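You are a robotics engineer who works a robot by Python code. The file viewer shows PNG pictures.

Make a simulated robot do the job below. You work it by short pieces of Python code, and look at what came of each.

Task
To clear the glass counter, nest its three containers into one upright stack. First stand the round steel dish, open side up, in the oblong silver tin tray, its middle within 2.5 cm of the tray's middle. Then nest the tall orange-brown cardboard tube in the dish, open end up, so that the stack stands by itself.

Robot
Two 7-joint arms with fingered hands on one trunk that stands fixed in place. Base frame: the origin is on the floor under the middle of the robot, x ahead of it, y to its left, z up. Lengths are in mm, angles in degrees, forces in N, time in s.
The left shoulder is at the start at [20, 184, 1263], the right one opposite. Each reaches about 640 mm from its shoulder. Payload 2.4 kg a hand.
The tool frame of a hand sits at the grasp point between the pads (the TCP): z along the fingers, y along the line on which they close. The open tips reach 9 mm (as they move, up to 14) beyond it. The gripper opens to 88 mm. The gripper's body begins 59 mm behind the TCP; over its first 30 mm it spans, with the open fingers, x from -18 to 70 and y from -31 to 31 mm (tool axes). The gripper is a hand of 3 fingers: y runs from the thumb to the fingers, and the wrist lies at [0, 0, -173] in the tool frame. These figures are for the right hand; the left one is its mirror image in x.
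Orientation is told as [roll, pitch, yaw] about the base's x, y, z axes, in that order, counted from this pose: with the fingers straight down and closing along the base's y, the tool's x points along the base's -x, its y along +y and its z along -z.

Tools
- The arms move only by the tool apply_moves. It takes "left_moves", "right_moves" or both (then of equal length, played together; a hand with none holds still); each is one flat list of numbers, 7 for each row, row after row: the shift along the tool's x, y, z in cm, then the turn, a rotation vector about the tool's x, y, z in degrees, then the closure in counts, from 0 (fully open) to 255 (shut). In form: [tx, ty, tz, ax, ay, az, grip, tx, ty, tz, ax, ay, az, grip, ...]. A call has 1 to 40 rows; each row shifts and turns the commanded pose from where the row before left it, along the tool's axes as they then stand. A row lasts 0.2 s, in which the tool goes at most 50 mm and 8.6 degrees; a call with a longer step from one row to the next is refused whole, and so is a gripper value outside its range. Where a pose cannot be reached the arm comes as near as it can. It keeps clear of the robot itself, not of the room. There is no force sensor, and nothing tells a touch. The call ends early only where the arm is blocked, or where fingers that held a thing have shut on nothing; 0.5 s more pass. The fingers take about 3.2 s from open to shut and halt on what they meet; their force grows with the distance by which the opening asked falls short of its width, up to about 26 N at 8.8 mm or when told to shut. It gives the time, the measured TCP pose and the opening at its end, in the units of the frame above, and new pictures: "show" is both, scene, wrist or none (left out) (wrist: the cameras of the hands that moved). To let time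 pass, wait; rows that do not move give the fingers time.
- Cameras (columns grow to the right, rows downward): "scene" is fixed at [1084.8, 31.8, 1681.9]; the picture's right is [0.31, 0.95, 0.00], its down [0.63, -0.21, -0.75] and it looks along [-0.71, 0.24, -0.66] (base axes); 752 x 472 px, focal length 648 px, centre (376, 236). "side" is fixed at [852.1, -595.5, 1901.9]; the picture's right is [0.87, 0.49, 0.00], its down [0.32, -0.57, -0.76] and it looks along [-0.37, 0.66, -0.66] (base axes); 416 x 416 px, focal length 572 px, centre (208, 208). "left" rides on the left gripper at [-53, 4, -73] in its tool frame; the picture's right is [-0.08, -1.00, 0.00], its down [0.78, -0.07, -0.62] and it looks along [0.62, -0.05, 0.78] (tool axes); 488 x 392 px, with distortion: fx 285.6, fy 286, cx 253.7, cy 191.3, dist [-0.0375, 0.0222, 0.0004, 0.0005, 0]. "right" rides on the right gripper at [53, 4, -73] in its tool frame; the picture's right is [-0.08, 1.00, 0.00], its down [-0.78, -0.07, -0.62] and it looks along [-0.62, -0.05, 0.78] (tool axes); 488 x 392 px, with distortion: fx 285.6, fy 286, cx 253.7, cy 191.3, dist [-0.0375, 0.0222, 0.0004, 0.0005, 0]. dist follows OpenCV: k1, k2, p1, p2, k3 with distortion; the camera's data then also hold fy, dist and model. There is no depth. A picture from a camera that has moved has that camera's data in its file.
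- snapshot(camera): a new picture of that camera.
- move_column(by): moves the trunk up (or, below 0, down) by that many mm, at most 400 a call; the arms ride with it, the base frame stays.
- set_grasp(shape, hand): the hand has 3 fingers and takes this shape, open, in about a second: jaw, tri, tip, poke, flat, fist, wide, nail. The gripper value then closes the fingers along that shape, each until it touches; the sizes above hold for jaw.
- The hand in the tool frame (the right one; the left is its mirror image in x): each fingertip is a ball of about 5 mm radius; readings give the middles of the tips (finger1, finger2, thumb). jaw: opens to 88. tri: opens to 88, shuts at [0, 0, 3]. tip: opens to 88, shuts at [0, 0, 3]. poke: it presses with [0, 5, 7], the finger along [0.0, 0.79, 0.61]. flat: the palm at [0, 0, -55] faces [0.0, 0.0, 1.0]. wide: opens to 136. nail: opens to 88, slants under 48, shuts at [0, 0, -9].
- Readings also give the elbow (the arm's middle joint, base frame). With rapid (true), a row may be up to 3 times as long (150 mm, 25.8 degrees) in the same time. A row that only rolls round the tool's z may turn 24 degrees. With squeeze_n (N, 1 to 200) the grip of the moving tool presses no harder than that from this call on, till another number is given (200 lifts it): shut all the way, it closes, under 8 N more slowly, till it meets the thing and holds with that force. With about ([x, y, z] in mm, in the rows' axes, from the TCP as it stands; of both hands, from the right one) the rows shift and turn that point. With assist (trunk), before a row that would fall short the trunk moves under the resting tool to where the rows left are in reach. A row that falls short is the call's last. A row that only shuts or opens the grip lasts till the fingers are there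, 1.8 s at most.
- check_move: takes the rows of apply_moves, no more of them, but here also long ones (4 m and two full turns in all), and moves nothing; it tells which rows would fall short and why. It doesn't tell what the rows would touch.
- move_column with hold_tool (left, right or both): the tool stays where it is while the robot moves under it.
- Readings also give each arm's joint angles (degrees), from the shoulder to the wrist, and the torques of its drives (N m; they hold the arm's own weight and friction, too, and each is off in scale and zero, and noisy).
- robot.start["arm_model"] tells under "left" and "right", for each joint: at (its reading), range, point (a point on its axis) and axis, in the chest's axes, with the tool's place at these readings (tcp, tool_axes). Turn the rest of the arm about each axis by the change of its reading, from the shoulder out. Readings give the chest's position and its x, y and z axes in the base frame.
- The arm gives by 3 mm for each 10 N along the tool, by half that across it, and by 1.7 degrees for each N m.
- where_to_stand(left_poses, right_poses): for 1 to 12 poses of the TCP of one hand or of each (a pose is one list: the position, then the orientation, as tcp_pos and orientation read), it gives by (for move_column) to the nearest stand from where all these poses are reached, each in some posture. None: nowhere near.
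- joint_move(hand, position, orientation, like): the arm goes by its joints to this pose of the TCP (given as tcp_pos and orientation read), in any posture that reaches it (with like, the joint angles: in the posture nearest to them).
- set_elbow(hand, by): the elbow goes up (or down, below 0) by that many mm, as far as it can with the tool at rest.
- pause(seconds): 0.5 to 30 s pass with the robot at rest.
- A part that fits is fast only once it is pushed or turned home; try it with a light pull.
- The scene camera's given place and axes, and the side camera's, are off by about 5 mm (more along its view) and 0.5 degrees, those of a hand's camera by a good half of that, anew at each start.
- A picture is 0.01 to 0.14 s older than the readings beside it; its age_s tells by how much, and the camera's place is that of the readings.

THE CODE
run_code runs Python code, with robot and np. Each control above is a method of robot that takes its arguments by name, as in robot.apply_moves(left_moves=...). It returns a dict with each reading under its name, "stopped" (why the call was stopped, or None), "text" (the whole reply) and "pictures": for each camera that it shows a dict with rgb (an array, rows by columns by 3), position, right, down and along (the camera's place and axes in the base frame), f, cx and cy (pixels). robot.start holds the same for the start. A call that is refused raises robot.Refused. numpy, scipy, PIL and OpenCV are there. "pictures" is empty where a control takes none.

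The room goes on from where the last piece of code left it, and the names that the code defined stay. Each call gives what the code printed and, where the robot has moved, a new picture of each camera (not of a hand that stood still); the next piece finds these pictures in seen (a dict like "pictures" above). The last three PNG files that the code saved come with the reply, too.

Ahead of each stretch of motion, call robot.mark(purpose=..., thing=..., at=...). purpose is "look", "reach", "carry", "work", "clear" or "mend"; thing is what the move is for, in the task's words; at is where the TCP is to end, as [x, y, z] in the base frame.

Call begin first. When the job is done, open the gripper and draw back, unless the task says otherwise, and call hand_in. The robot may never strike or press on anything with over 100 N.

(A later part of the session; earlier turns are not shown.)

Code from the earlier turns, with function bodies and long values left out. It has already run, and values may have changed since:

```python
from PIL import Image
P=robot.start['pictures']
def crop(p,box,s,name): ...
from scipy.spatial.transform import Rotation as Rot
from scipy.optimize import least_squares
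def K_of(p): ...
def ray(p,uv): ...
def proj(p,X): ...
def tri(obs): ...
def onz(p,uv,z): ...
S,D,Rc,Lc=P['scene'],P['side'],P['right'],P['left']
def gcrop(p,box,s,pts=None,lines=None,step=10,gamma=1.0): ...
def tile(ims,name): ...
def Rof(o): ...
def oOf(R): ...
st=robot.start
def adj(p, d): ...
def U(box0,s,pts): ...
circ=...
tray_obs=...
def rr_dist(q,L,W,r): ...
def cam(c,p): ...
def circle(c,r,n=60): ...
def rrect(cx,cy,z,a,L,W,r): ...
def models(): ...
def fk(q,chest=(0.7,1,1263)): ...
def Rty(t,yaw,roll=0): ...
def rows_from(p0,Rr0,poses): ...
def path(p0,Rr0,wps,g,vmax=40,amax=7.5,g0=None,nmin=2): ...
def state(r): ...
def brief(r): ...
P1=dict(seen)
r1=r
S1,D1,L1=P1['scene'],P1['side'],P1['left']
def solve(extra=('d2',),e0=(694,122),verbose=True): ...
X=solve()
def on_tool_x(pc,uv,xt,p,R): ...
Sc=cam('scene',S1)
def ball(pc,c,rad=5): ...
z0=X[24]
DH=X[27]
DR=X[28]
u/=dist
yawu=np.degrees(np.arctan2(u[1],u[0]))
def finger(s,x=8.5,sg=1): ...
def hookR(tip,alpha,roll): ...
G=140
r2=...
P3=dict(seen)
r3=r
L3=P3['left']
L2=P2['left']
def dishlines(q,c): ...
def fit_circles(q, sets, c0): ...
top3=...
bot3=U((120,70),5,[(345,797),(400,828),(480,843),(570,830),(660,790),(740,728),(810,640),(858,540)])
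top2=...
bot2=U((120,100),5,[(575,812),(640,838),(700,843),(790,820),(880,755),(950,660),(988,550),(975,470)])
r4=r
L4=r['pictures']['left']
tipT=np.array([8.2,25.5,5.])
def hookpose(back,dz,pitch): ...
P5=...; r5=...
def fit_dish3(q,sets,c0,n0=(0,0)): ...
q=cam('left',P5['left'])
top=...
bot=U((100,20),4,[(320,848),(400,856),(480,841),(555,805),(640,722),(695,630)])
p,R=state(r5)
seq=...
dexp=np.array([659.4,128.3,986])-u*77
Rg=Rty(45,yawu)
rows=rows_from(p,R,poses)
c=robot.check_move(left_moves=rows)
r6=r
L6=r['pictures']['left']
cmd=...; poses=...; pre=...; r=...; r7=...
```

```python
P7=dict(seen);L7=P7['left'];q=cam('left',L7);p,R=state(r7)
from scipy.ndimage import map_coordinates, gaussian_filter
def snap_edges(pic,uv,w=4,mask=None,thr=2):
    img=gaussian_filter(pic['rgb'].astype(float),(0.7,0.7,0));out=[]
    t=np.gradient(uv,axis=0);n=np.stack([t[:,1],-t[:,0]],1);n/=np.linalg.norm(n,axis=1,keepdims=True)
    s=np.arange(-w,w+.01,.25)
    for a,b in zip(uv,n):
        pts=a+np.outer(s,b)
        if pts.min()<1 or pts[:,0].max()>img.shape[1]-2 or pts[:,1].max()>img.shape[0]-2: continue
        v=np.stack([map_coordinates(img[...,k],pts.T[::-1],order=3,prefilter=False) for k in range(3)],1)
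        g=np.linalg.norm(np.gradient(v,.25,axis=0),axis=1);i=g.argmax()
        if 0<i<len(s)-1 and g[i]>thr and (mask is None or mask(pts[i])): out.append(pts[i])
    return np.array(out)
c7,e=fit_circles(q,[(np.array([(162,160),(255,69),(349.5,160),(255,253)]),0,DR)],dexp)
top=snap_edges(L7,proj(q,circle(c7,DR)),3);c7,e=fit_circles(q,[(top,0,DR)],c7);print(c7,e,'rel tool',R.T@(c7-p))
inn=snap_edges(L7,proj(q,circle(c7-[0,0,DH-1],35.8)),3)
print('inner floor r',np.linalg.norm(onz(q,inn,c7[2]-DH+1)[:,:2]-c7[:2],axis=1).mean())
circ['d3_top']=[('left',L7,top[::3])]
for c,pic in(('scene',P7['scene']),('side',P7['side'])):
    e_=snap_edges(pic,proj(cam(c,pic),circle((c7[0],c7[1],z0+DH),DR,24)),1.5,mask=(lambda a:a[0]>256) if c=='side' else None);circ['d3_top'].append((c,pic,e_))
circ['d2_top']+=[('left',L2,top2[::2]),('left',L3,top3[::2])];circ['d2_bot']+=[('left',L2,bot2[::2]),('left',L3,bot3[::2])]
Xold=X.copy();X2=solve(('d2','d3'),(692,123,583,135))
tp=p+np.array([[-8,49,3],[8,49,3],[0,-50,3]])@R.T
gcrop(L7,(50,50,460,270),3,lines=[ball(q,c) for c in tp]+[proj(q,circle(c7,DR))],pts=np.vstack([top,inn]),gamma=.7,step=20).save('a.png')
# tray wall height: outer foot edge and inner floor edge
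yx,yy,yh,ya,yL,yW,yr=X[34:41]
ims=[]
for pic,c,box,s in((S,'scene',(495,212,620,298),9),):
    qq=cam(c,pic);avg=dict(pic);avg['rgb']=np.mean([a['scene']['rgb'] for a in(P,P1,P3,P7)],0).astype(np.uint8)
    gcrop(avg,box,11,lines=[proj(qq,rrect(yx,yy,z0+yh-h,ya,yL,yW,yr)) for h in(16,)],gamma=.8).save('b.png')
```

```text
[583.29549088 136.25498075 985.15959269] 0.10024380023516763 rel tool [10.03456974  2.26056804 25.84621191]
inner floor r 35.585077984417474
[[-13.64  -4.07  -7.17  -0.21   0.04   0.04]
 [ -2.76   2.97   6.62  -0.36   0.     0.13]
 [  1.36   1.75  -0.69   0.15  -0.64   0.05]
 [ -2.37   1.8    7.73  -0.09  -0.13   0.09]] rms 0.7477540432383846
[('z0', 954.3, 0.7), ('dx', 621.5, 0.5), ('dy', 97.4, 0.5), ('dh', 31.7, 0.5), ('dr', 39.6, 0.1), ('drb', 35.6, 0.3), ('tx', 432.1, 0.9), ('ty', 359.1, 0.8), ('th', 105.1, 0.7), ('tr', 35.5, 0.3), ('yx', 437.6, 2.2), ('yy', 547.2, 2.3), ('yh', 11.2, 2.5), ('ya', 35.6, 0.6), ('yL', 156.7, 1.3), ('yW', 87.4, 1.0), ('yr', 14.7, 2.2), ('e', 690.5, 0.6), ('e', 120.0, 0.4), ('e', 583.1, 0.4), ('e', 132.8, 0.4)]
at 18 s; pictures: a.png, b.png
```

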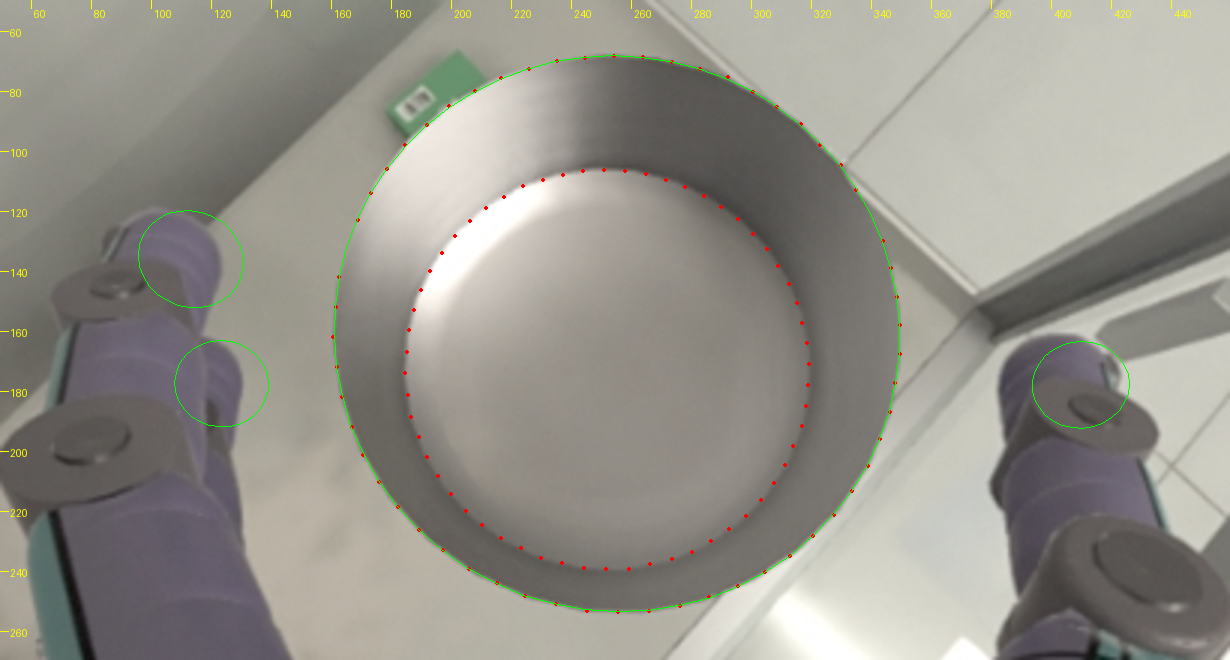

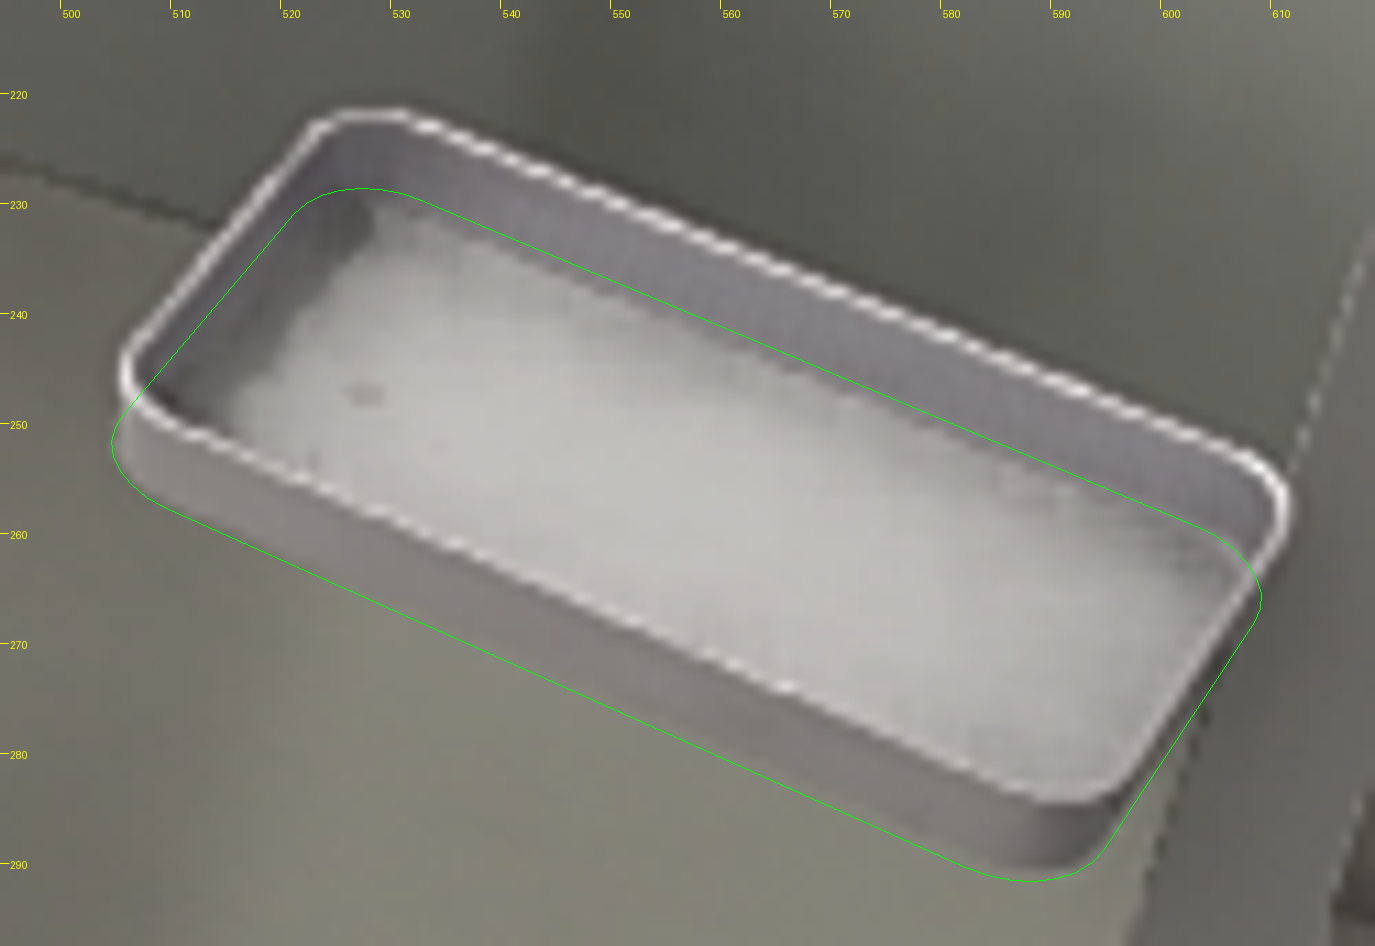

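```python
pairs=[(st,Lc),(r1,L1),(r2,L2),(r3,L3),(r4,L4),(r5,P5['left']),(r6,L6),(r7,L7)]
Ms=[]
for rr,pic in pairs:
    p_,R_=state(rr);M=R_.T@np.stack([pic['right'],pic['down'],pic['along']],1);Ms.append(M)
    f=fk(rr['left_joint angles'],rr['chest position'])
    print((R_.T@(pic['position']-p_)).round(1),(f[1].T@(pic['position']-f[0])).round(1),Rot.from_matrix(M).as_rotvec(degrees=True).round(2))
Mm=Rot.from_matrix(np.array(Ms)).mean().as_matrix()
sn=robot.snapshot(camera='left');print(sn['text'],sn['pictures']['left']['position'],L7['position'])
def toolpose(pic):
    M=np.stack([pic['right'],pic['down'],pic['along']],1);Rt=Rot.from_matrix(M@Mm.T).as_matrix()
    return pic['position']-Rt@[-53,4,-73],Rt
pt,Rt=toolpose(L7);print(pt,oOf(Rt),'dish rel',Rt.T@(c7-pt))
print('tips',on_tool_x(q,[(105,136.5)],-8,pt,Rt),on_tool_x(q,[(115.5,177.5)],8,pt,Rt),on_tool_x(q,[(399,177)],0,pt,Rt))
tp=pt+np.array([[-8,49,3],[8,49,3],[0,-50,3]])@Rt.T
gcrop(L7,(50,50,460,270),3,lines=[ball(q,c) for c in tp]+[proj(q,circle(c7,DR))],gamma=.7,step=20).save('a.png')
```

```text
[-52.8   3.9 -74.8] [-52.4   3.8 -73.5] [-29.19  31.69 -90.92]
[-53.4   1.7 -74.1] [-54.7   2.2 -73.4] [-28.99  31.85 -90.94]
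[-54.4   4.3 -74.3] [-55.2   4.1 -73.3] [-29.28  31.62 -90.91]
[-53.9   4.3 -72.6] [-54.7   5.  -73. ] [-29.17  31.5  -91.06]
[-54.4   5.5 -72.8] [-54.7   6.6 -73.9] [-29.09  31.61 -90.87]
[-54.4   5.3 -73.5] [-55.    6.1 -74.4] [-29.2   31.69 -90.94]
[-54.1   3.9 -74.5] [-52.7   4.5 -74.8] [-28.96  31.57 -91.01]
[-53.9   5.4 -75.6] [-53.7   4.7 -75.4] [-29.09  31.7  -90.87]
taken [ 556.9  141.2 1102.1] [ 556.9  141.2 1102.1]
[ 570.79235158  136.31467917 1013.00939327] [  0.38018542 -45.09050939  -5.56323987] dish rel [10.93428064  0.96369519 28.4860711 ]
tips [[-8.         49.19541419  3.27233009]] [[ 8.         49.72016618  4.03721677]] [[  0.         -46.68454427   4.47373751]]
at 18 s; pictures: a.png
```

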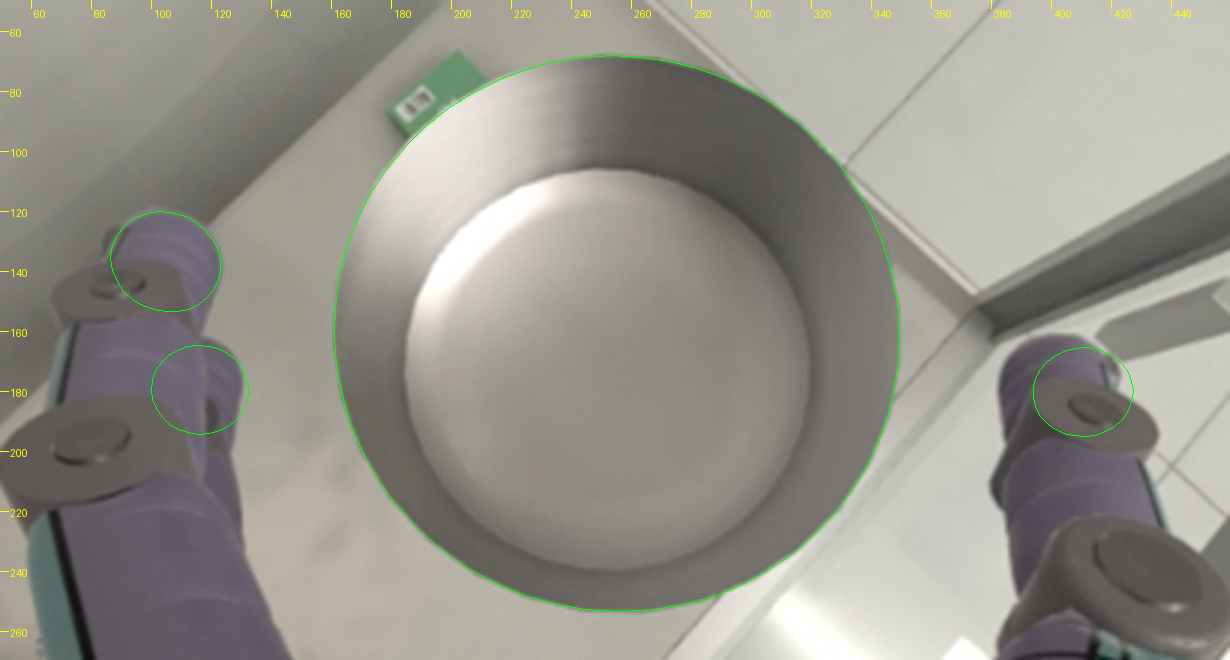

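```python
lat=np.cross([0,0,1.],u)
gp=cmd[0]+u*7+lat*-.4+[0,0,-33]
robot.mark(purpose='reach',thing='round steel dish',at=[float(v) for v in gp.round()])
poses=path(cmd[0],cmd[1],[(gp,Rg)],0,vmax=10)
r=robot.apply_moves(left_moves=rows_from(*cmd,poses),show='wrist');cmd=poses[-1][:2];brief(r);r8=r;L8=r['pictures']['left']
q=cam('left',L8);pt,Rt=toolpose(L8)
okm=lambda a:(135<a[0]<378) or a[1]<112
c8,e=fit_circles(q,[(snap_edges(L8,proj(q,circle(c7,DR)),8,mask=okm),0,DR)],c7)
c8,e=fit_circles(q,[(snap_edges(L8,proj(q,circle(c8,DR)),4,mask=okm),0,DR)],c8)
rel=c8-(pt+Rt@[0,1.4,4]);rel=np.array([rel@u,rel@lat,rel[2]]);print(c8,e,rel)
if e<.6 and -2<rel[0]<6 and abs(rel[1])<3 and 6<rel[2]<10.5:
    r=robot.apply_moves(left_moves=[0,0,0,0,0,0,255],squeeze_n=10);brief(r);r9=r
gcrop(L8,(0,0,488,392),2,lines=[proj(q,circle(c8,DR))],gamma=.7,step=20).save('a.png')
```

```text
{'stopped': None, 'time_s': 19.8, 'left_tcp_pos': [579.4, 135.0, 978.2], 'left_orientation': [0.4, -45.0, -5.6], 'left_grip_width': 88.0, 'left_shape': 'jaw', 'left_fingertips': [[-7.7, 48.4, 3.8], [7.3, 48.7, 4.4], [-0.4, -49.6, 2.9]], 'left_joint angles': [118.6, -14.6, -22.8, 47.4, 42.9, -32.0, 68.6], 'left_joint torques': [9.67, 1.21, -1.06, -2.86, 0.05, 0.14, 0.01], 'left_elbow': [240.1, 133.5, 1133.9], "left joints allow a turn about the tool's z of": [280.0, -110.0], 'chest position': [0.6, -0.1, 1040.4]}
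[582.86813373 135.49067451 983.94774689] 0.0775990486051802 [ 2.2680313  -0.82021356  8.07258117]
{'stopped': None, 'time_s': 21.4, 'left_tcp_pos': [579.4, 135.1, 978.3], 'left_orientation': [0.4, -45.0, -5.6], 'left_grip_width': 72.0, 'left_shape': 'jaw', 'left_fingertips': [[-8.0, 41.8, 3.0], [7.3, 40.4, 3.6], [0.2, -42.0, 3.2]], 'left_joint angles': [118.7, -14.6, -22.8, 47.5, 42.9, -32.0, 68.6], 'left_joint torques': [10.25, 0.7, -1.02, -2.86, 0.07, 0.23, 0.0], 'left_elbow': [240.1, 133.5, 1133.9], "left joints allow a turn about the tool's z of": [280.0, -110.0], 'chest position': [0.6, -0.1, 1040.4]}
at 21 s; pictures: scene, left, side, a.png
```

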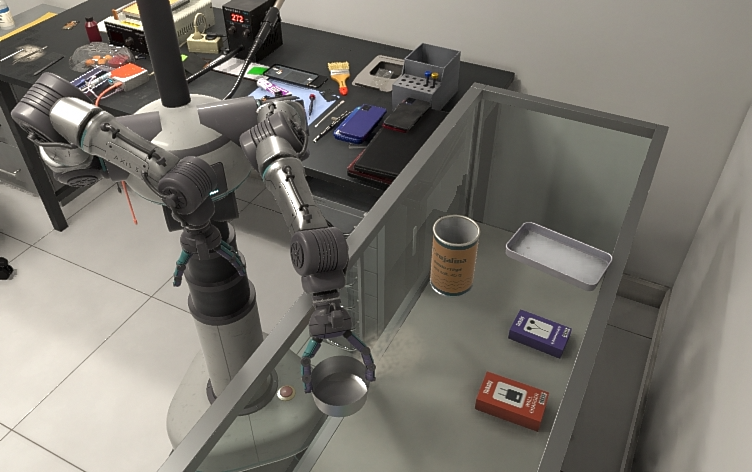

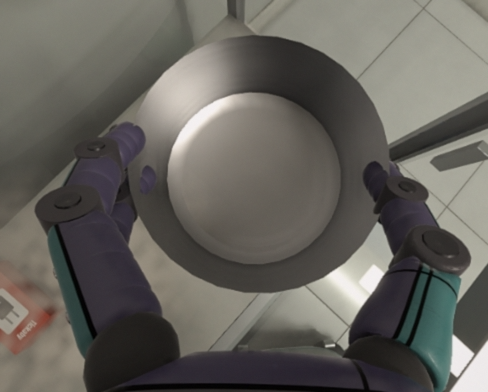

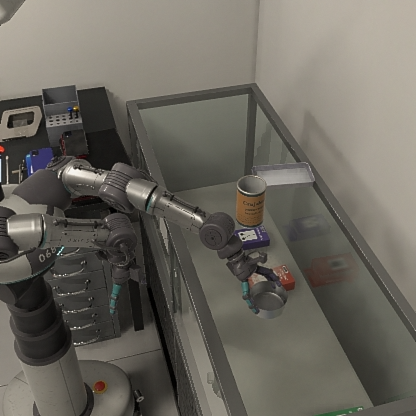

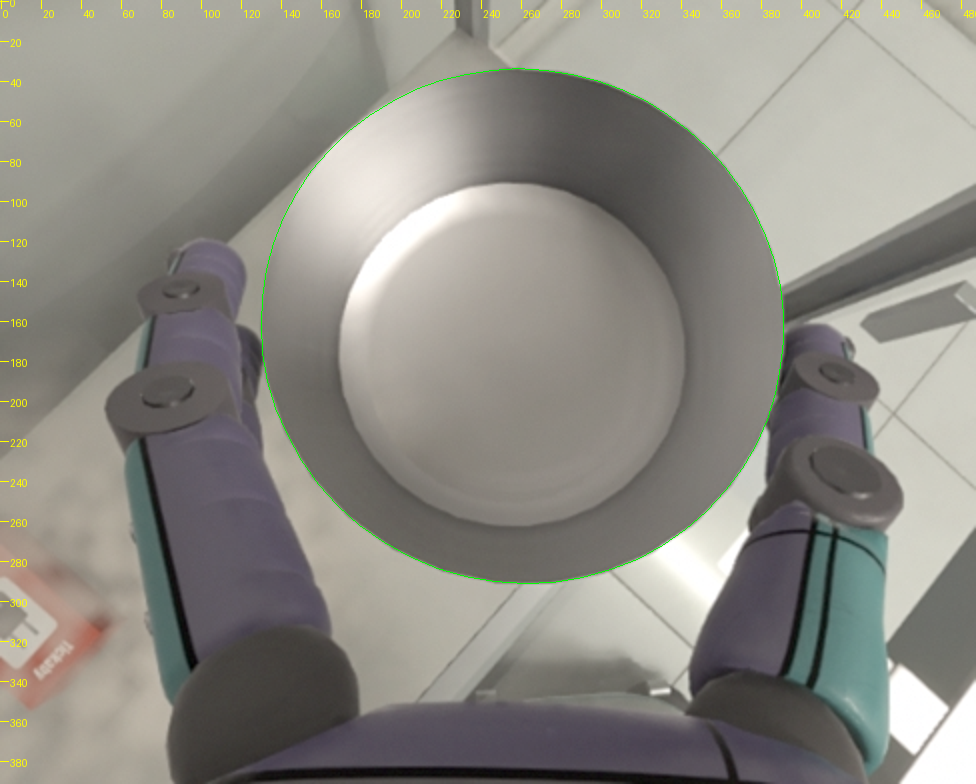

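```python
L9=seen['left'];q=cam('left',L9);pt,Rt=toolpose(L9)
okm=lambda a:(160<a[0]<355) or a[1]<112
def held_dish(pic,c0):
    q=cam('left',pic);x=np.array(list(c0)+[0,0.])
    for w in (8,4,2):
        Rd=Rot.from_rotvec([x[3],x[4],0],degrees=True)
        top=snap_edges(pic,proj(q,Rd.apply(circle((0,0,0),DR))+x[:3]),w,mask=okm)
        inn=snap_edges(pic,proj(q,Rd.apply(circle((0,0,-DH+1),35.6))+x[:3]),w)
        x,e=fit_dish3(q,[(None,top,0,DR),(None,inn,-DH+1,35.6)],x[:3],x[3:])
    return x,e
x9,e=held_dish(L9,c8);dT=Rt.T@(x9[:3]-pt);print(x9,e,dT,'before',held_dish(L8,c8),toolpose(L8)[1].T@(c8-toolpose(L8)[0]))
tube=np.array([431.3,360.5,z0]);TH=105.7;TR=35.5
def d_tube(pt_):
    a=np.linalg.norm(pt_[:2]-tube[:2])-TR;b=pt_[2]-(z0+TH)
    return np.hypot(max(a,0),max(b,0))
def clear(pp,RR):
    w=pp-173*RR[:,2];shh=np.array([20,185,1040.])
    o=[d_tube(w)-42]+[d_tube(pp-k*RR[:,2])-38 for k in(60,90,120,150)]+[d_tube(w+(shh-w)*k)-36 for k in(.1,.2,.3)]
    dd=min(d_tube(c) for c in circle(pp+RR@dT-[0,0,DH],46,24))
    return round(min(o)),round(dd),round(np.linalg.norm(w-shh))
def pol(rad,az,z): return np.array([20+rad*np.cos(np.radians(az)),185+rad*np.sin(np.radians(az)),z])
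tray=np.array([437,548.,0]);Rp=Rty(45,60)
hov=tray-Rp@dT;hov[2]=1018
poses=path(cmd[0],cmd[1],[(pol(556,-4.5,1020),Rty(45,-4)),(pol(535,6,1085),Rty(45,9)),(pol(530,22,1100),Rty(45,31)),(pol(540,36,1075),Rty(45,53)),(hov,Rp)],255,vmax=35,amax=6)
for pp,RR,g in poses:print(pp.round(),clear(pp,RR))
print(clear(hov-[0,0,40],Rp))
rows=rows_from(*cmd,poses);c=robot.check_move(left_moves=rows);print(c['text'])
```

```text
[582.69 136.33 984.13   0.41   0.6 ] 0.2 [-7.28474281  1.37011942 -0.39208798] before (array([582.93, 135.33, 984.01,   0.51,   0.28]), np.float64(0.23)) [-7.32003704  0.63691655 -0.10098091]
[577. 136. 993.] (146, 188, 443)
[ 574.  141. 1019.] (152, 182, 446)
[ 570.  158. 1044.] (147, 165, 446)
[ 563.  189. 1066.] (129, 137, 446)
[ 556.  225. 1081.] (105, 105, 446)
[ 548.  257. 1088.] (85, 77, 445)
[ 540.  290. 1093.] (67, 52, 444)
[ 530.  324. 1097.] (54, 30, 445)
[ 520.  358. 1099.] (48, 19, 447)
[ 509.  391. 1100.] (46, 16, 449)
[ 495.  424. 1097.] (44, 19, 450)
[ 480.  457. 1091.] (44, 33, 451)
[ 465.  487. 1082.] (50, 54, 452)
[ 452.  511. 1069.] (59, 76, 453)
[ 444.  529. 1047.] (58, 92, 450)
[ 438.  539. 1028.] (55, 102, 448)
[ 436.  543. 1018.] (54, 106, 447)
(31, 106, 439)
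every row is in reach
left fingertips at the last pose, as now bent (base frame): [[403.0, 570.0, 1023.0], [400.0, 560.0, 1011.0], [473.0, 523.0, 1018.0]]
at 21 s; pictures: scene, side
```

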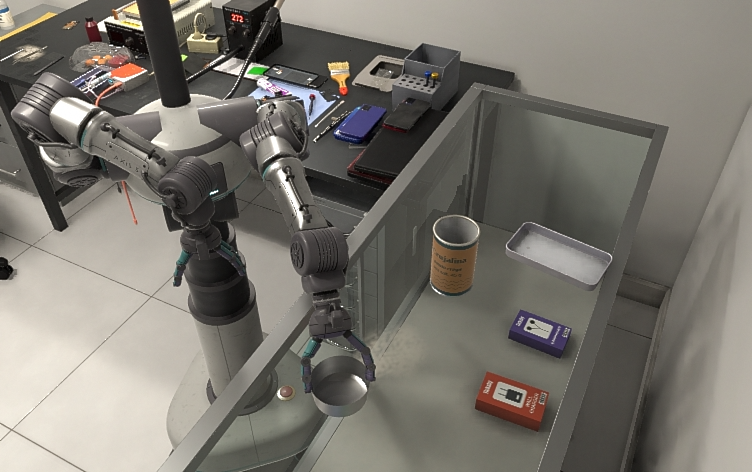

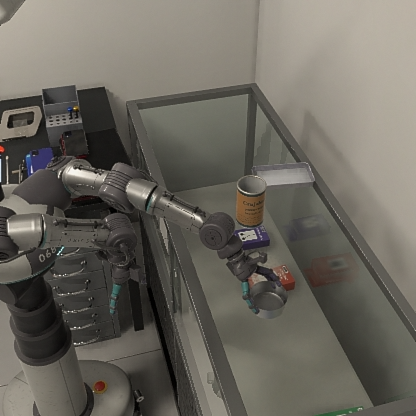

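```python
poses=path(cmd[0],cmd[1],[(pol(556,-4.5,1020),Rty(45,-4)),(pol(532,6,1094),Rty(45,9)),(pol(526,22,1112),Rty(45,31)),(pol(536,36,1082),Rty(45,53)),(hov,Rp)],255,vmax=32,amax=6)
print(np.min([clear(a,b) for a,b,g in poses],0),np.max([clear(a,b) for a,b,g in poses],0))
rows=rows_from(*cmd,poses);c=robot.check_move(left_moves=rows);print(c['text'])
robot.mark(purpose='carry',thing='round steel dish',at=[436.,543.,979.])
if 'every row is in reach' in c['text']:
    r=robot.apply_moves(left_moves=rows);cmd=poses[-1][:2];brief(r);r10=r;print(cmd[0])
```

```text
[ 52  26 443] [151 188 451]
every row is in reach
left fingertips at the last pose, as now bent (base frame): [[403.0, 570.0, 1023.0], [400.0, 560.0, 1011.0], [473.0, 523.0, 1018.0]]
{'stopped': None, 'time_s': 25.8, 'left_tcp_pos': [435.8, 542.5, 1021.3], 'left_orientation': [0.3, -45.2, 60.0], 'left_grip_width': 71.7, 'left_shape': 'jaw', 'left_fingertips': [[-8.0, 41.0, 4.0], [7.3, 40.4, 3.6], [0.2, -42.0, 3.2]], 'left_joint angles': [120.1, 17.6, -55.5, 43.6, 27.5, -41.5, 106.0], 'left_joint torques': [9.32, -2.93, -1.44, -2.5, -0.06, 0.23, -0.01], 'left_elbow': [221.2, 276.7, 1140.5], "left joints allow a turn about the tool's z of": [310.0, -70.0], 'chest position': [0.5, -0.0, 1040.4]}
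[ 435.74963674  543.09406846 1018.        ]
at 26 s; pictures: scene, left, side
```

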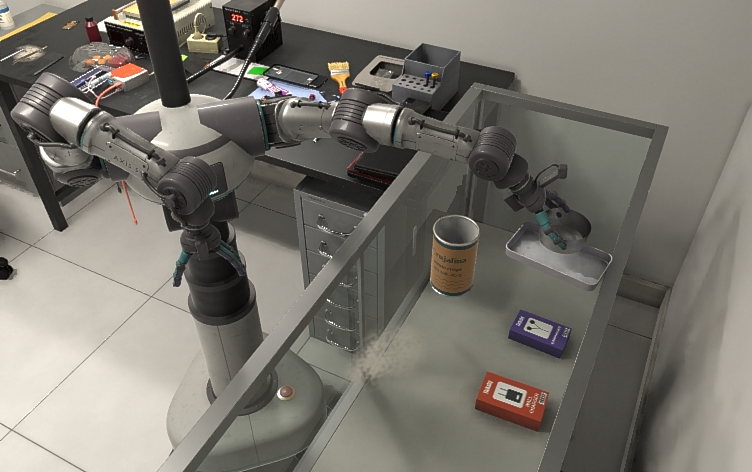

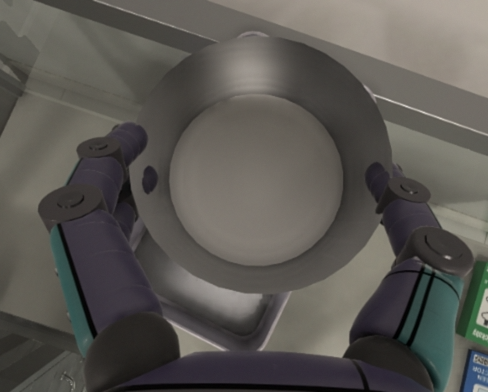

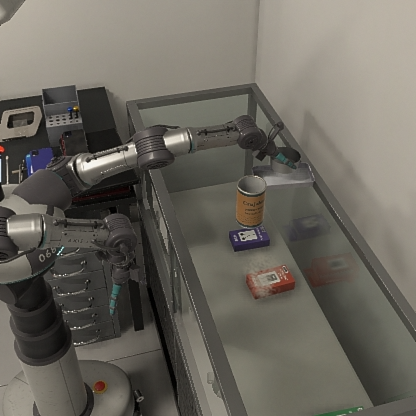

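```python
P10=dict(seen);L10=P10['left'];q=cam('left',L10);pt,Rt=toolpose(L10)
x10,e=held_dish(L10,pt+Rt@dT);print(pt,x10,e,Rt.T@(x10[:3]-pt),fk(r10['left_joint angles'],r10['chest position'])[0])
gcrop(L10,(100,10,420,370),4,lines=[proj(q,rrect(yx,yy,z0+14,ya,yL,yW,yr))],gamma=.7,step=20).save('a.png')
def dl(qq,c): return [proj(qq,circle(c,DR)),proj(qq,circle(c-np.array([0,0,DH]),35.8))]
tile([gcrop(P10['scene'],(495,190,620,298),7,lines=dl(cam('scene',S),x10[:3]),gamma=.7),gcrop(P10['side'],(245,135,325,200),9,lines=dl(cam('side',D),x10[:3]),gamma=.7)],'b.png')
```

```text
[ 435.4924148   543.8496529  1020.83495294] [ 437.12  548.45 1026.69   -1.41    0.24] 0.34 [-7.53503705  0.89270928 -0.72117261] [ 435.6557129   542.29921736 1020.0364594 ]
at 26 s; pictures: a.png, b.png
```

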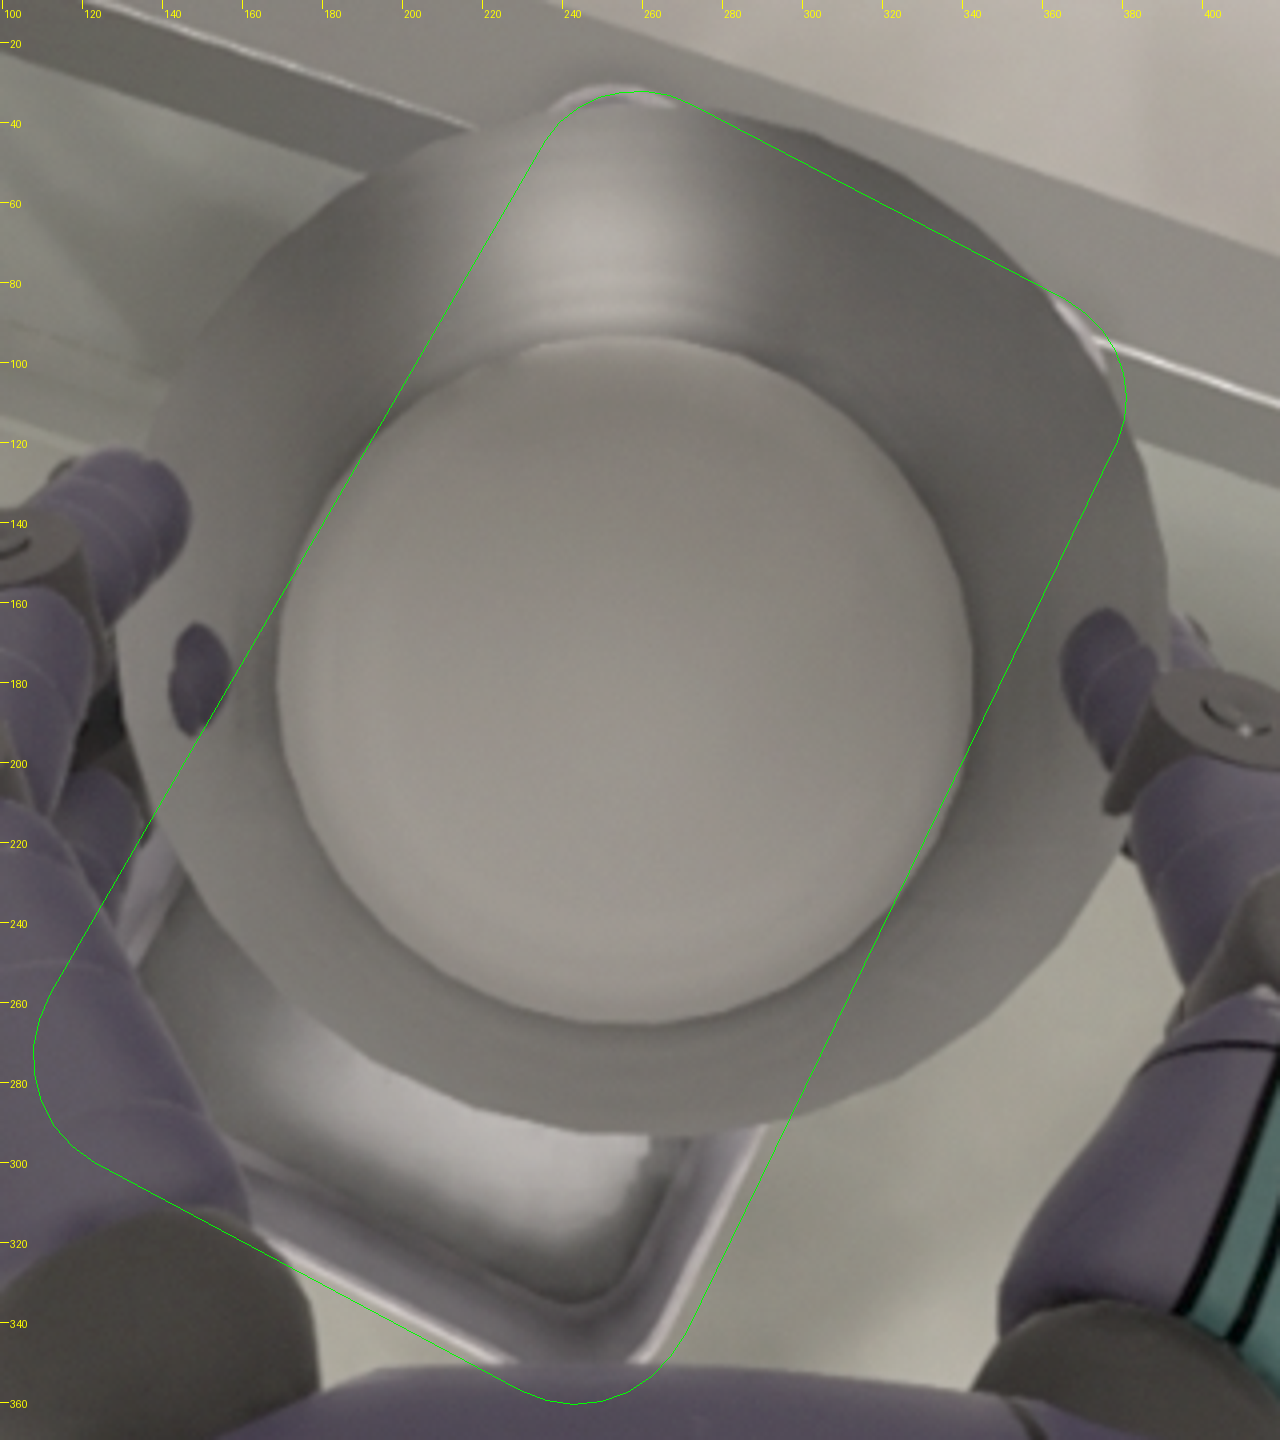

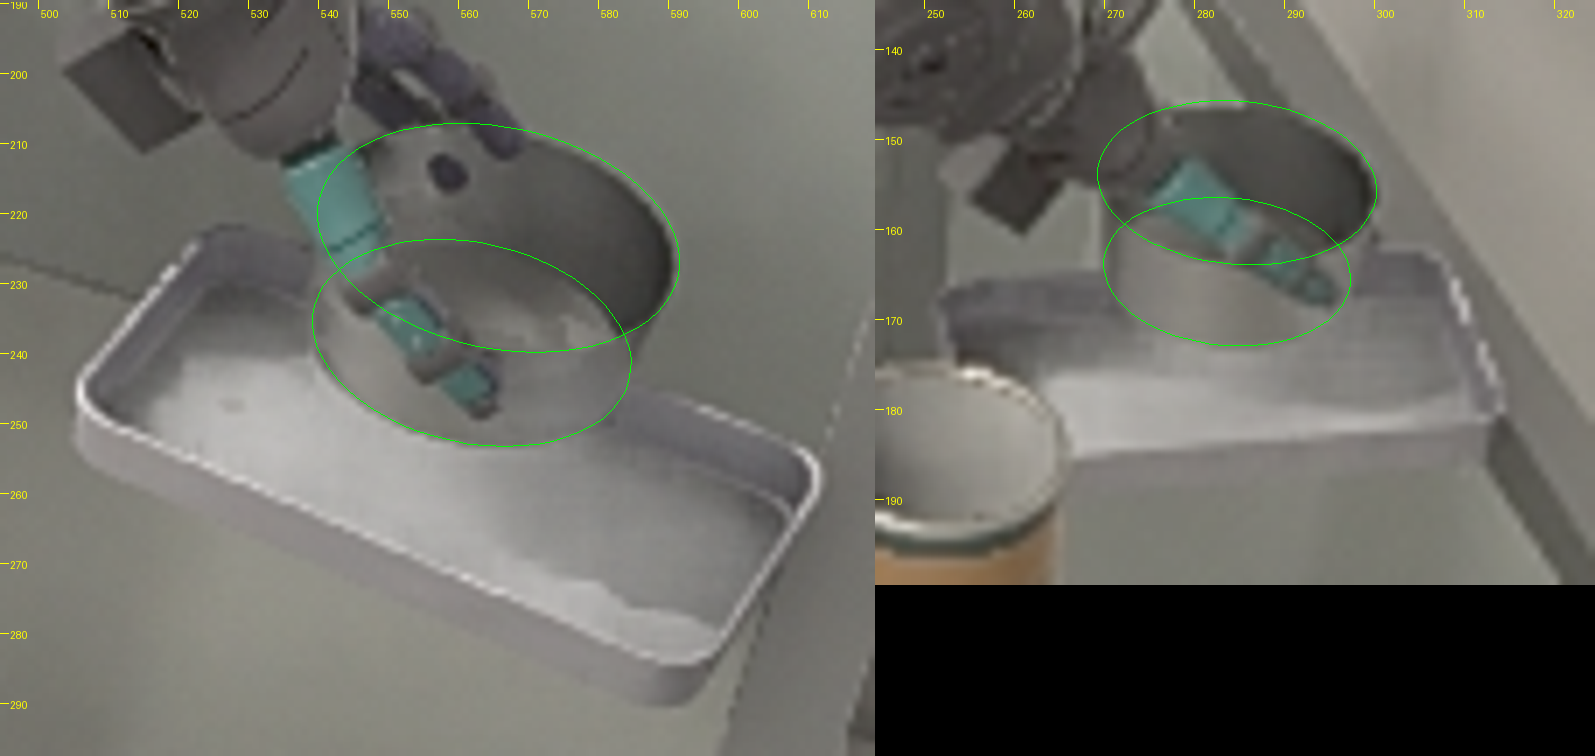

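```python
tr10=U((100,10),4,[(565,103),(590,92),(615,89),(645,94),(668,102),(1062,308),(1085,333),(1100,358),(152,855),(125,908),(757,1140),(705,1245),(650,1350),(285,1250),(390,1303),(490,1354)])
def traydist(qq,uv,x):
    Xk=onz(qq,uv,x[2]);a=np.radians(x[3])
    v=(Xk[:,:2]-x[:2])@np.array([[np.cos(a),-np.sin(a)],[np.sin(a),np.cos(a)]]);return rr_dist(v,*x[4:7]),v
s=least_squares(lambda x:np.concatenate([traydist(q,tr10,x)[0]/.4,(x[4:7]-[156.5,86.8,14.8])/[1.2,1,2]]),[yx,yy,967,ya,yL,yW,yr]);T10=s.x;print(T10.round(1),s.fun.round(1))
s=least_squares(lambda x:traydist(Sc,tray_obs[0][2],np.r_[x[:2],T10[2],x[2:]])[0],[yx,yy,ya,yL,yW,yr]);print('scene',s.x.round(1))
print('dish in tray axes',(x10[:2]-T10[:2])@np.array([[np.cos(np.radians(T10[3])),-np.sin(np.radians(T10[3]))],[np.sin(np.radians(T10[3])),np.cos(np.radians(T10[3]))]]))
print('floor edge',traydist(q,U((100,10),4,[(680,1150),(640,1250),(300,1180),(450,1255),(178,905),(150,965)]),np.r_[T10[:2],954,T10[3:]])[1].round(1))
gcrop(L10,(100,190,320,370),6,lines=[proj(q,rrect(*T10))],gamma=.6,step=20).save('a.png')
```

```text
[436.4 549.9 963.1  37.5 158.1  84.6  12. ] [ 1.   0.7  0.4  0.1  0.8 -2.1 -0.9  1.7 -1.1 -1.5  0.5 -0.6 -1.1 -0.
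  0.2  0.6  1.4 -2.2 -1.4]
scene [434.8 549.5  35.5 158.   87.9  15.5]
dish in tray axes [-0.29868599 -1.57152877]
floor edge [[-49.  -36.1]
 [-62.8 -36.9]
 [-73.9   7.4]
 [-74.  -14.6]
 [-49.5  38.4]
 [-58.1  38. ]]
at 26 s; pictures: a.png
```

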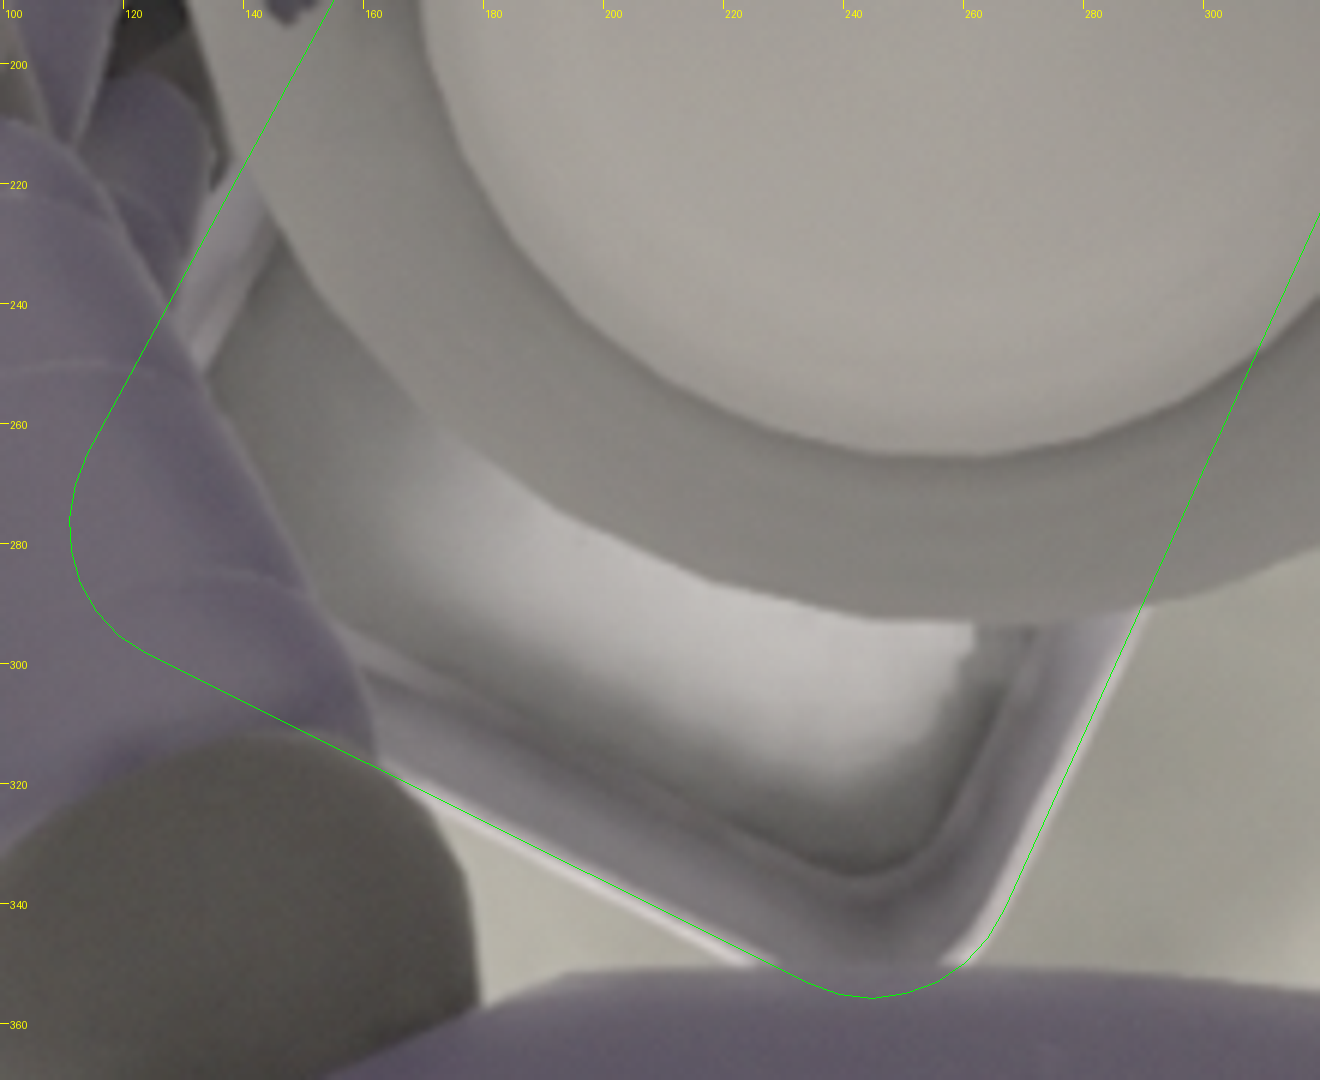

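```python
keep=[i for i in range(len(tr10)) if i not in(8,9)]
s=least_squares(lambda x:np.concatenate([traydist(q,tr10[keep],x)[0]/.4,(x[4:7]-[156.5,86.8,14.8])/[1.2,1,2]]),[yx,yy,967,ya,yL,yW,yr]);T10b=s.x;print(T10b.round(1))
a_=np.radians(T10b[3]);tl=np.array([np.cos(a_),np.sin(a_),0]);tw=np.array([-np.sin(a_),np.cos(a_),0])
off=(T10b[:3]-x10[:3]);print('tray - dish: long',off@tl,'across',off@tw)
print('floor edge',traydist(q,U((100,10),4,[(680,1150),(640,1250),(178,905),(150,965)]),np.r_[T10b[:2],953,T10b[3:]])[1].round(1))
print('fk at grasp',fk(r9['left_joint angles'],r9['chest position'])[0])
shift=tw*2.2+[0,0,-41.5]
robot.mark(purpose='carry',thing='round steel dish',at=[float(v) for v in (state(r10)[0]+shift).round()])
poses=[(cmd[0]+shift*[a,a,b],Rp,255) for a,b in[(.4,.12),(.8,.34),(1,.58),(1,.77),(1,.89),(1,.96),(1,1)]]
r=robot.apply_moves(left_moves=rows_from(*cmd,poses));cmd=poses[-1][:2];brief(r);r11=r;print(fk(r['left_joint angles'],r['chest position'])[0])
```

```text
[435.7 550.2 964.4  36.4 156.3  87.1  13.6]
tray - dish: long -0.06590640154306769 across 2.221364522802092
floor edge [[-48.1 -37.8]
 [-62.  -38.9]
 [-50.1  37.1]
 [-58.7  36.5]]
fk at grasp [579.11800079 135.02221946 977.67810162]
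{'stopped': None, 'time_s': 27.4, 'left_tcp_pos': [435.0, 543.9, 978.1], 'left_orientation': [0.3, -45.3, 59.9], 'left_grip_width': 71.7, 'left_shape': 'jaw', 'left_fingertips': [[-8.0, 41.0, 4.0], [7.3, 40.4, 3.6], [0.2, -42.0, 3.2]], 'left_joint angles': [116.4, 16.1, -54.8, 50.8, 33.2, -33.3, 102.5], 'left_joint torques': [7.98, -2.32, -1.08, -1.45, 0.05, -0.08, 0.11], 'left_elbow': [227.8, 272.2, 1128.1], "left joints allow a turn about the tool's z of": [320.0, -80.0], 'chest position': [0.4, -0.1, 1040.2]}
[433.89942304 543.5867988  977.767387  ]
at 27 s; pictures: scene, left, side
```

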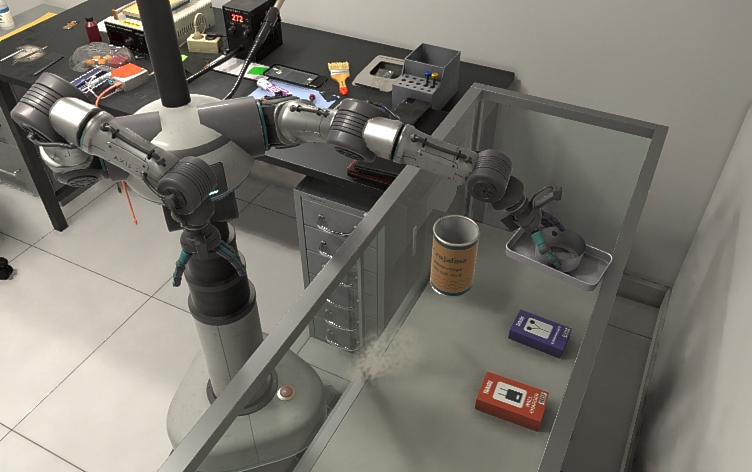

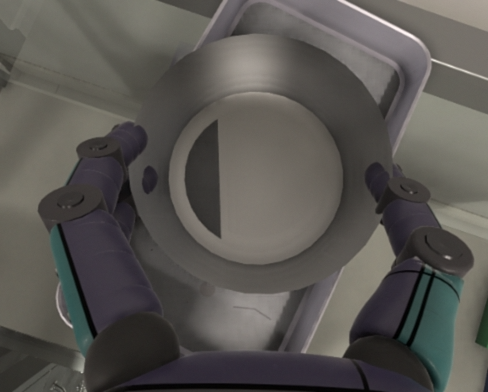

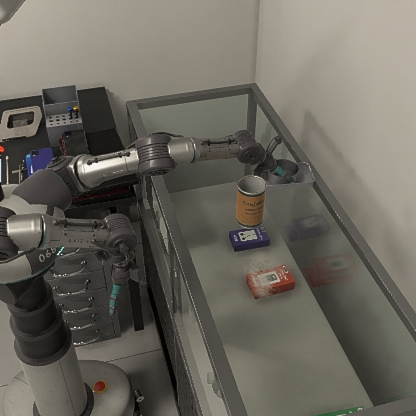

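```python
robot.mark(purpose='clear',thing='round steel dish',at=[420.,518.,1012.])
r=robot.apply_moves(left_moves=[0,0,0,0,0,0,10],show='wrist');brief(r);r12=r;L12=r['pictures']['left']
okm=lambda a:(140<a[0]<372) or a[1]<112
pt,Rt=toolpose(L12);x12,e=held_dish(L12,pt+Rt@dT);print(x12,e,Rt.T@(x12[:3]-pt),'cmd',cmd[0],'cam tcp',pt)
cmd12=cmd
Image.fromarray(L12['rgb']).save('a.png')
Rt2=Rty(50,25);ut=np.array([np.cos(np.radians(25)),np.sin(np.radians(25)),0])
pre2=tube+[0,0,TH+27]-ut*14
poses=path(cmd[0],cmd[1],[(cmd[0]-Rp[:,2]*35+[0,0,8],Rty(45,59)),((412,490,1075),Rty(47,50)),((412,432,1100),Rty(49,38)),(pre2,Rt2)],0,vmax=26,amax=6)
poses[0]=(poses[0][0],poses[0][1],10)
tipsO=np.array([[8,49,4],[0,-50,4],[0,-39,-30],[37,0,-62]])
cl=[(clear(a,b)[0],round(min(d_tube(a+b@t)-7 for t in tipsO))) for a,b,g in poses];print(cl)
rows=rows_from(*cmd,poses);c=robot.check_move(left_moves=rows);print(c['text'])
if r['left_grip_width']>82 and 'every row is in reach' in c['text'] and np.min(cl)>10:
    robot.mark(purpose='reach',thing='cardboard tube',at=[428.,359.,1036.])
    r=robot.apply_moves(left_moves=rows);cmd=poses[-1][:2];brief(r);r13=r;print(cmd[0])
```

```text
{'stopped': None, 'time_s': 28.8, 'left_tcp_pos': [434.4, 543.3, 977.8], 'left_orientation': [0.2, -45.2, 60.0], 'left_grip_width': 83.0, 'left_shape': 'jaw', 'left_fingertips': [[-9.1, 48.3, 2.7], [7.9, 46.9, 4.0], [-0.1, -49.1, 2.1]], 'left_joint angles': [116.2, 16.1, -54.7, 50.6, 33.3, -33.4, 102.7], 'left_joint torques': [7.95, -1.44, -1.7, -2.33, -0.01, 0.1, 0.07], 'left_elbow': [225.1, 270.3, 1127.7], "left joints allow a turn about the tool's z of": [320.0, -80.0], 'chest position': [0.5, -0.0, 1040.2]}
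[432.93 549.97 984.86  -0.13   0.42] 0.28 [-8.77715843  4.30603542 -0.81472432] cmd [434.44429346 544.86496623 976.5       ] cam tcp [433.85980179 542.97388697 978.04574304]
[(35, 81), (39, 73), (44, 66), (51, 63), (54, 58), (53, 48), (52, 35), (49, 32), (44, 30), (39, 26), (35, 22), (32, 17)]
every row is in reach
left fingertips at the last pose, as now bent (base frame): [[405.0, 400.0, 1091.0], [397.0, 395.0, 1078.0], [441.0, 310.0, 1085.0]]
{'stopped': None, 'time_s': 31.6, 'left_tcp_pos': [420.6, 355.7, 1087.0], 'left_orientation': [0.7, -49.8, 24.8], 'left_grip_width': 87.3, 'left_shape': 'jaw', 'left_fingertips': [[-7.7, 49.9, 3.4], [7.4, 50.1, 4.5], [-0.3, -50.3, 2.2]], 'left_joint angles': [161.4, -2.3, -29.9, 98.5, 30.6, -17.9, 67.1], 'left_joint torques': [5.74, -1.25, -0.73, -3.25, 0.04, 0.12, 0.01], 'left_elbow': [119.0, 189.1, 1262.2], "left joints allow a turn about the tool's z of": [320.0, -130.0], 'chest position': [0.4, -0.1, 1040.2]}
[ 418.61169098  354.58334434 1085.26649817]
at 32 s; pictures: scene, left, side, a.png
```

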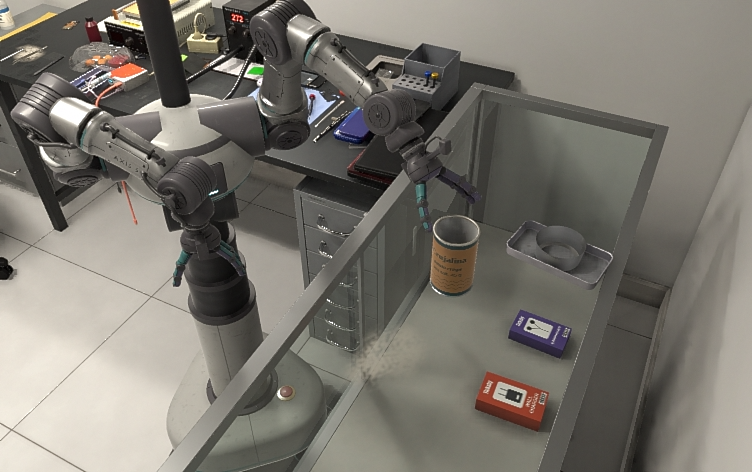

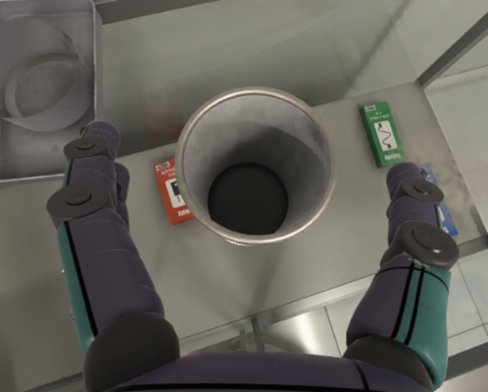

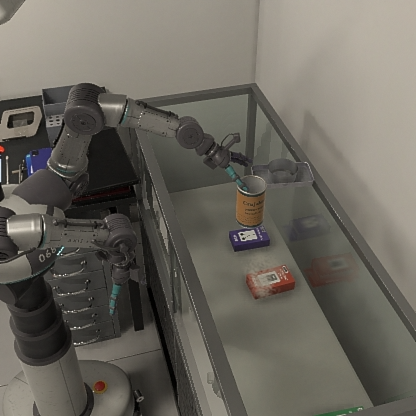

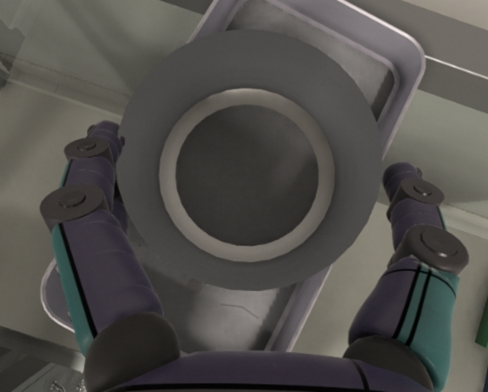

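```python
P13=dict(seen);L13=P13['left'];q=cam('left',L13);pt,Rt=toolpose(L13)
ct,e=fit_circles(q,[(np.array([(176,166),(256,86),(336,165),(256,244.5)]),0,TR)],tube+[0,0,TH])
ed=snap_edges(L13,proj(q,circle(ct,TR)),1.6,mask=lambda a:a[1]<236);ct,e=fit_circles(q,[(ed,0,TR)],ct)
lt=np.cross([0,0,1.],ut);rel=ct-(pt+Rt@[0,1.4,4]);print(pt,ct,e,[rel@ut,rel@lt,rel[2]])
gcrop(L13,(0,0,350,260),4,lines=[proj(q,circle(ct,TR)),proj(q,circle(ct-[0,0,TH-2],TR))]+dl(q,x12[:3]),gamma=.7,step=20).save('a.png')
tile([gcrop(P13['scene'],(495,205,620,298),7,lines=dl(cam('scene',S),x12[:3])[:1],gamma=.7),gcrop(P13['side'],(245,145,325,200),9,lines=dl(cam('side',D),x12[:3])[:1],gamma=.7)],'b.png')
def stretch(pic,box):
    a=pic['rgb'].astype(float);b=a[box[1]:box[3],box[0]:box[2]];lo,hi=np.percentile(b,[1,97]);o=dict(pic);o['rgb']=np.clip((a-lo)/(hi-lo)*255,0,255).astype(np.uint8);return o
bx=(525,215,600,285);bx2=(0,10,110,145)
tile([gcrop(stretch(P13['scene'],bx),bx,11),gcrop(stretch(L13,bx2),bx2,6)],'c.png')
```

```text
[ 418.68515158  355.55542123 1086.99891929] [ 431.68910776  362.55325389 1056.24326866] 0.18401103747206676 [np.float64(11.689023002186508), np.float64(-0.5734357828577211), np.float64(-28.183284092680196)]
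at 32 s; pictures: a.png, b.png, c.png
```

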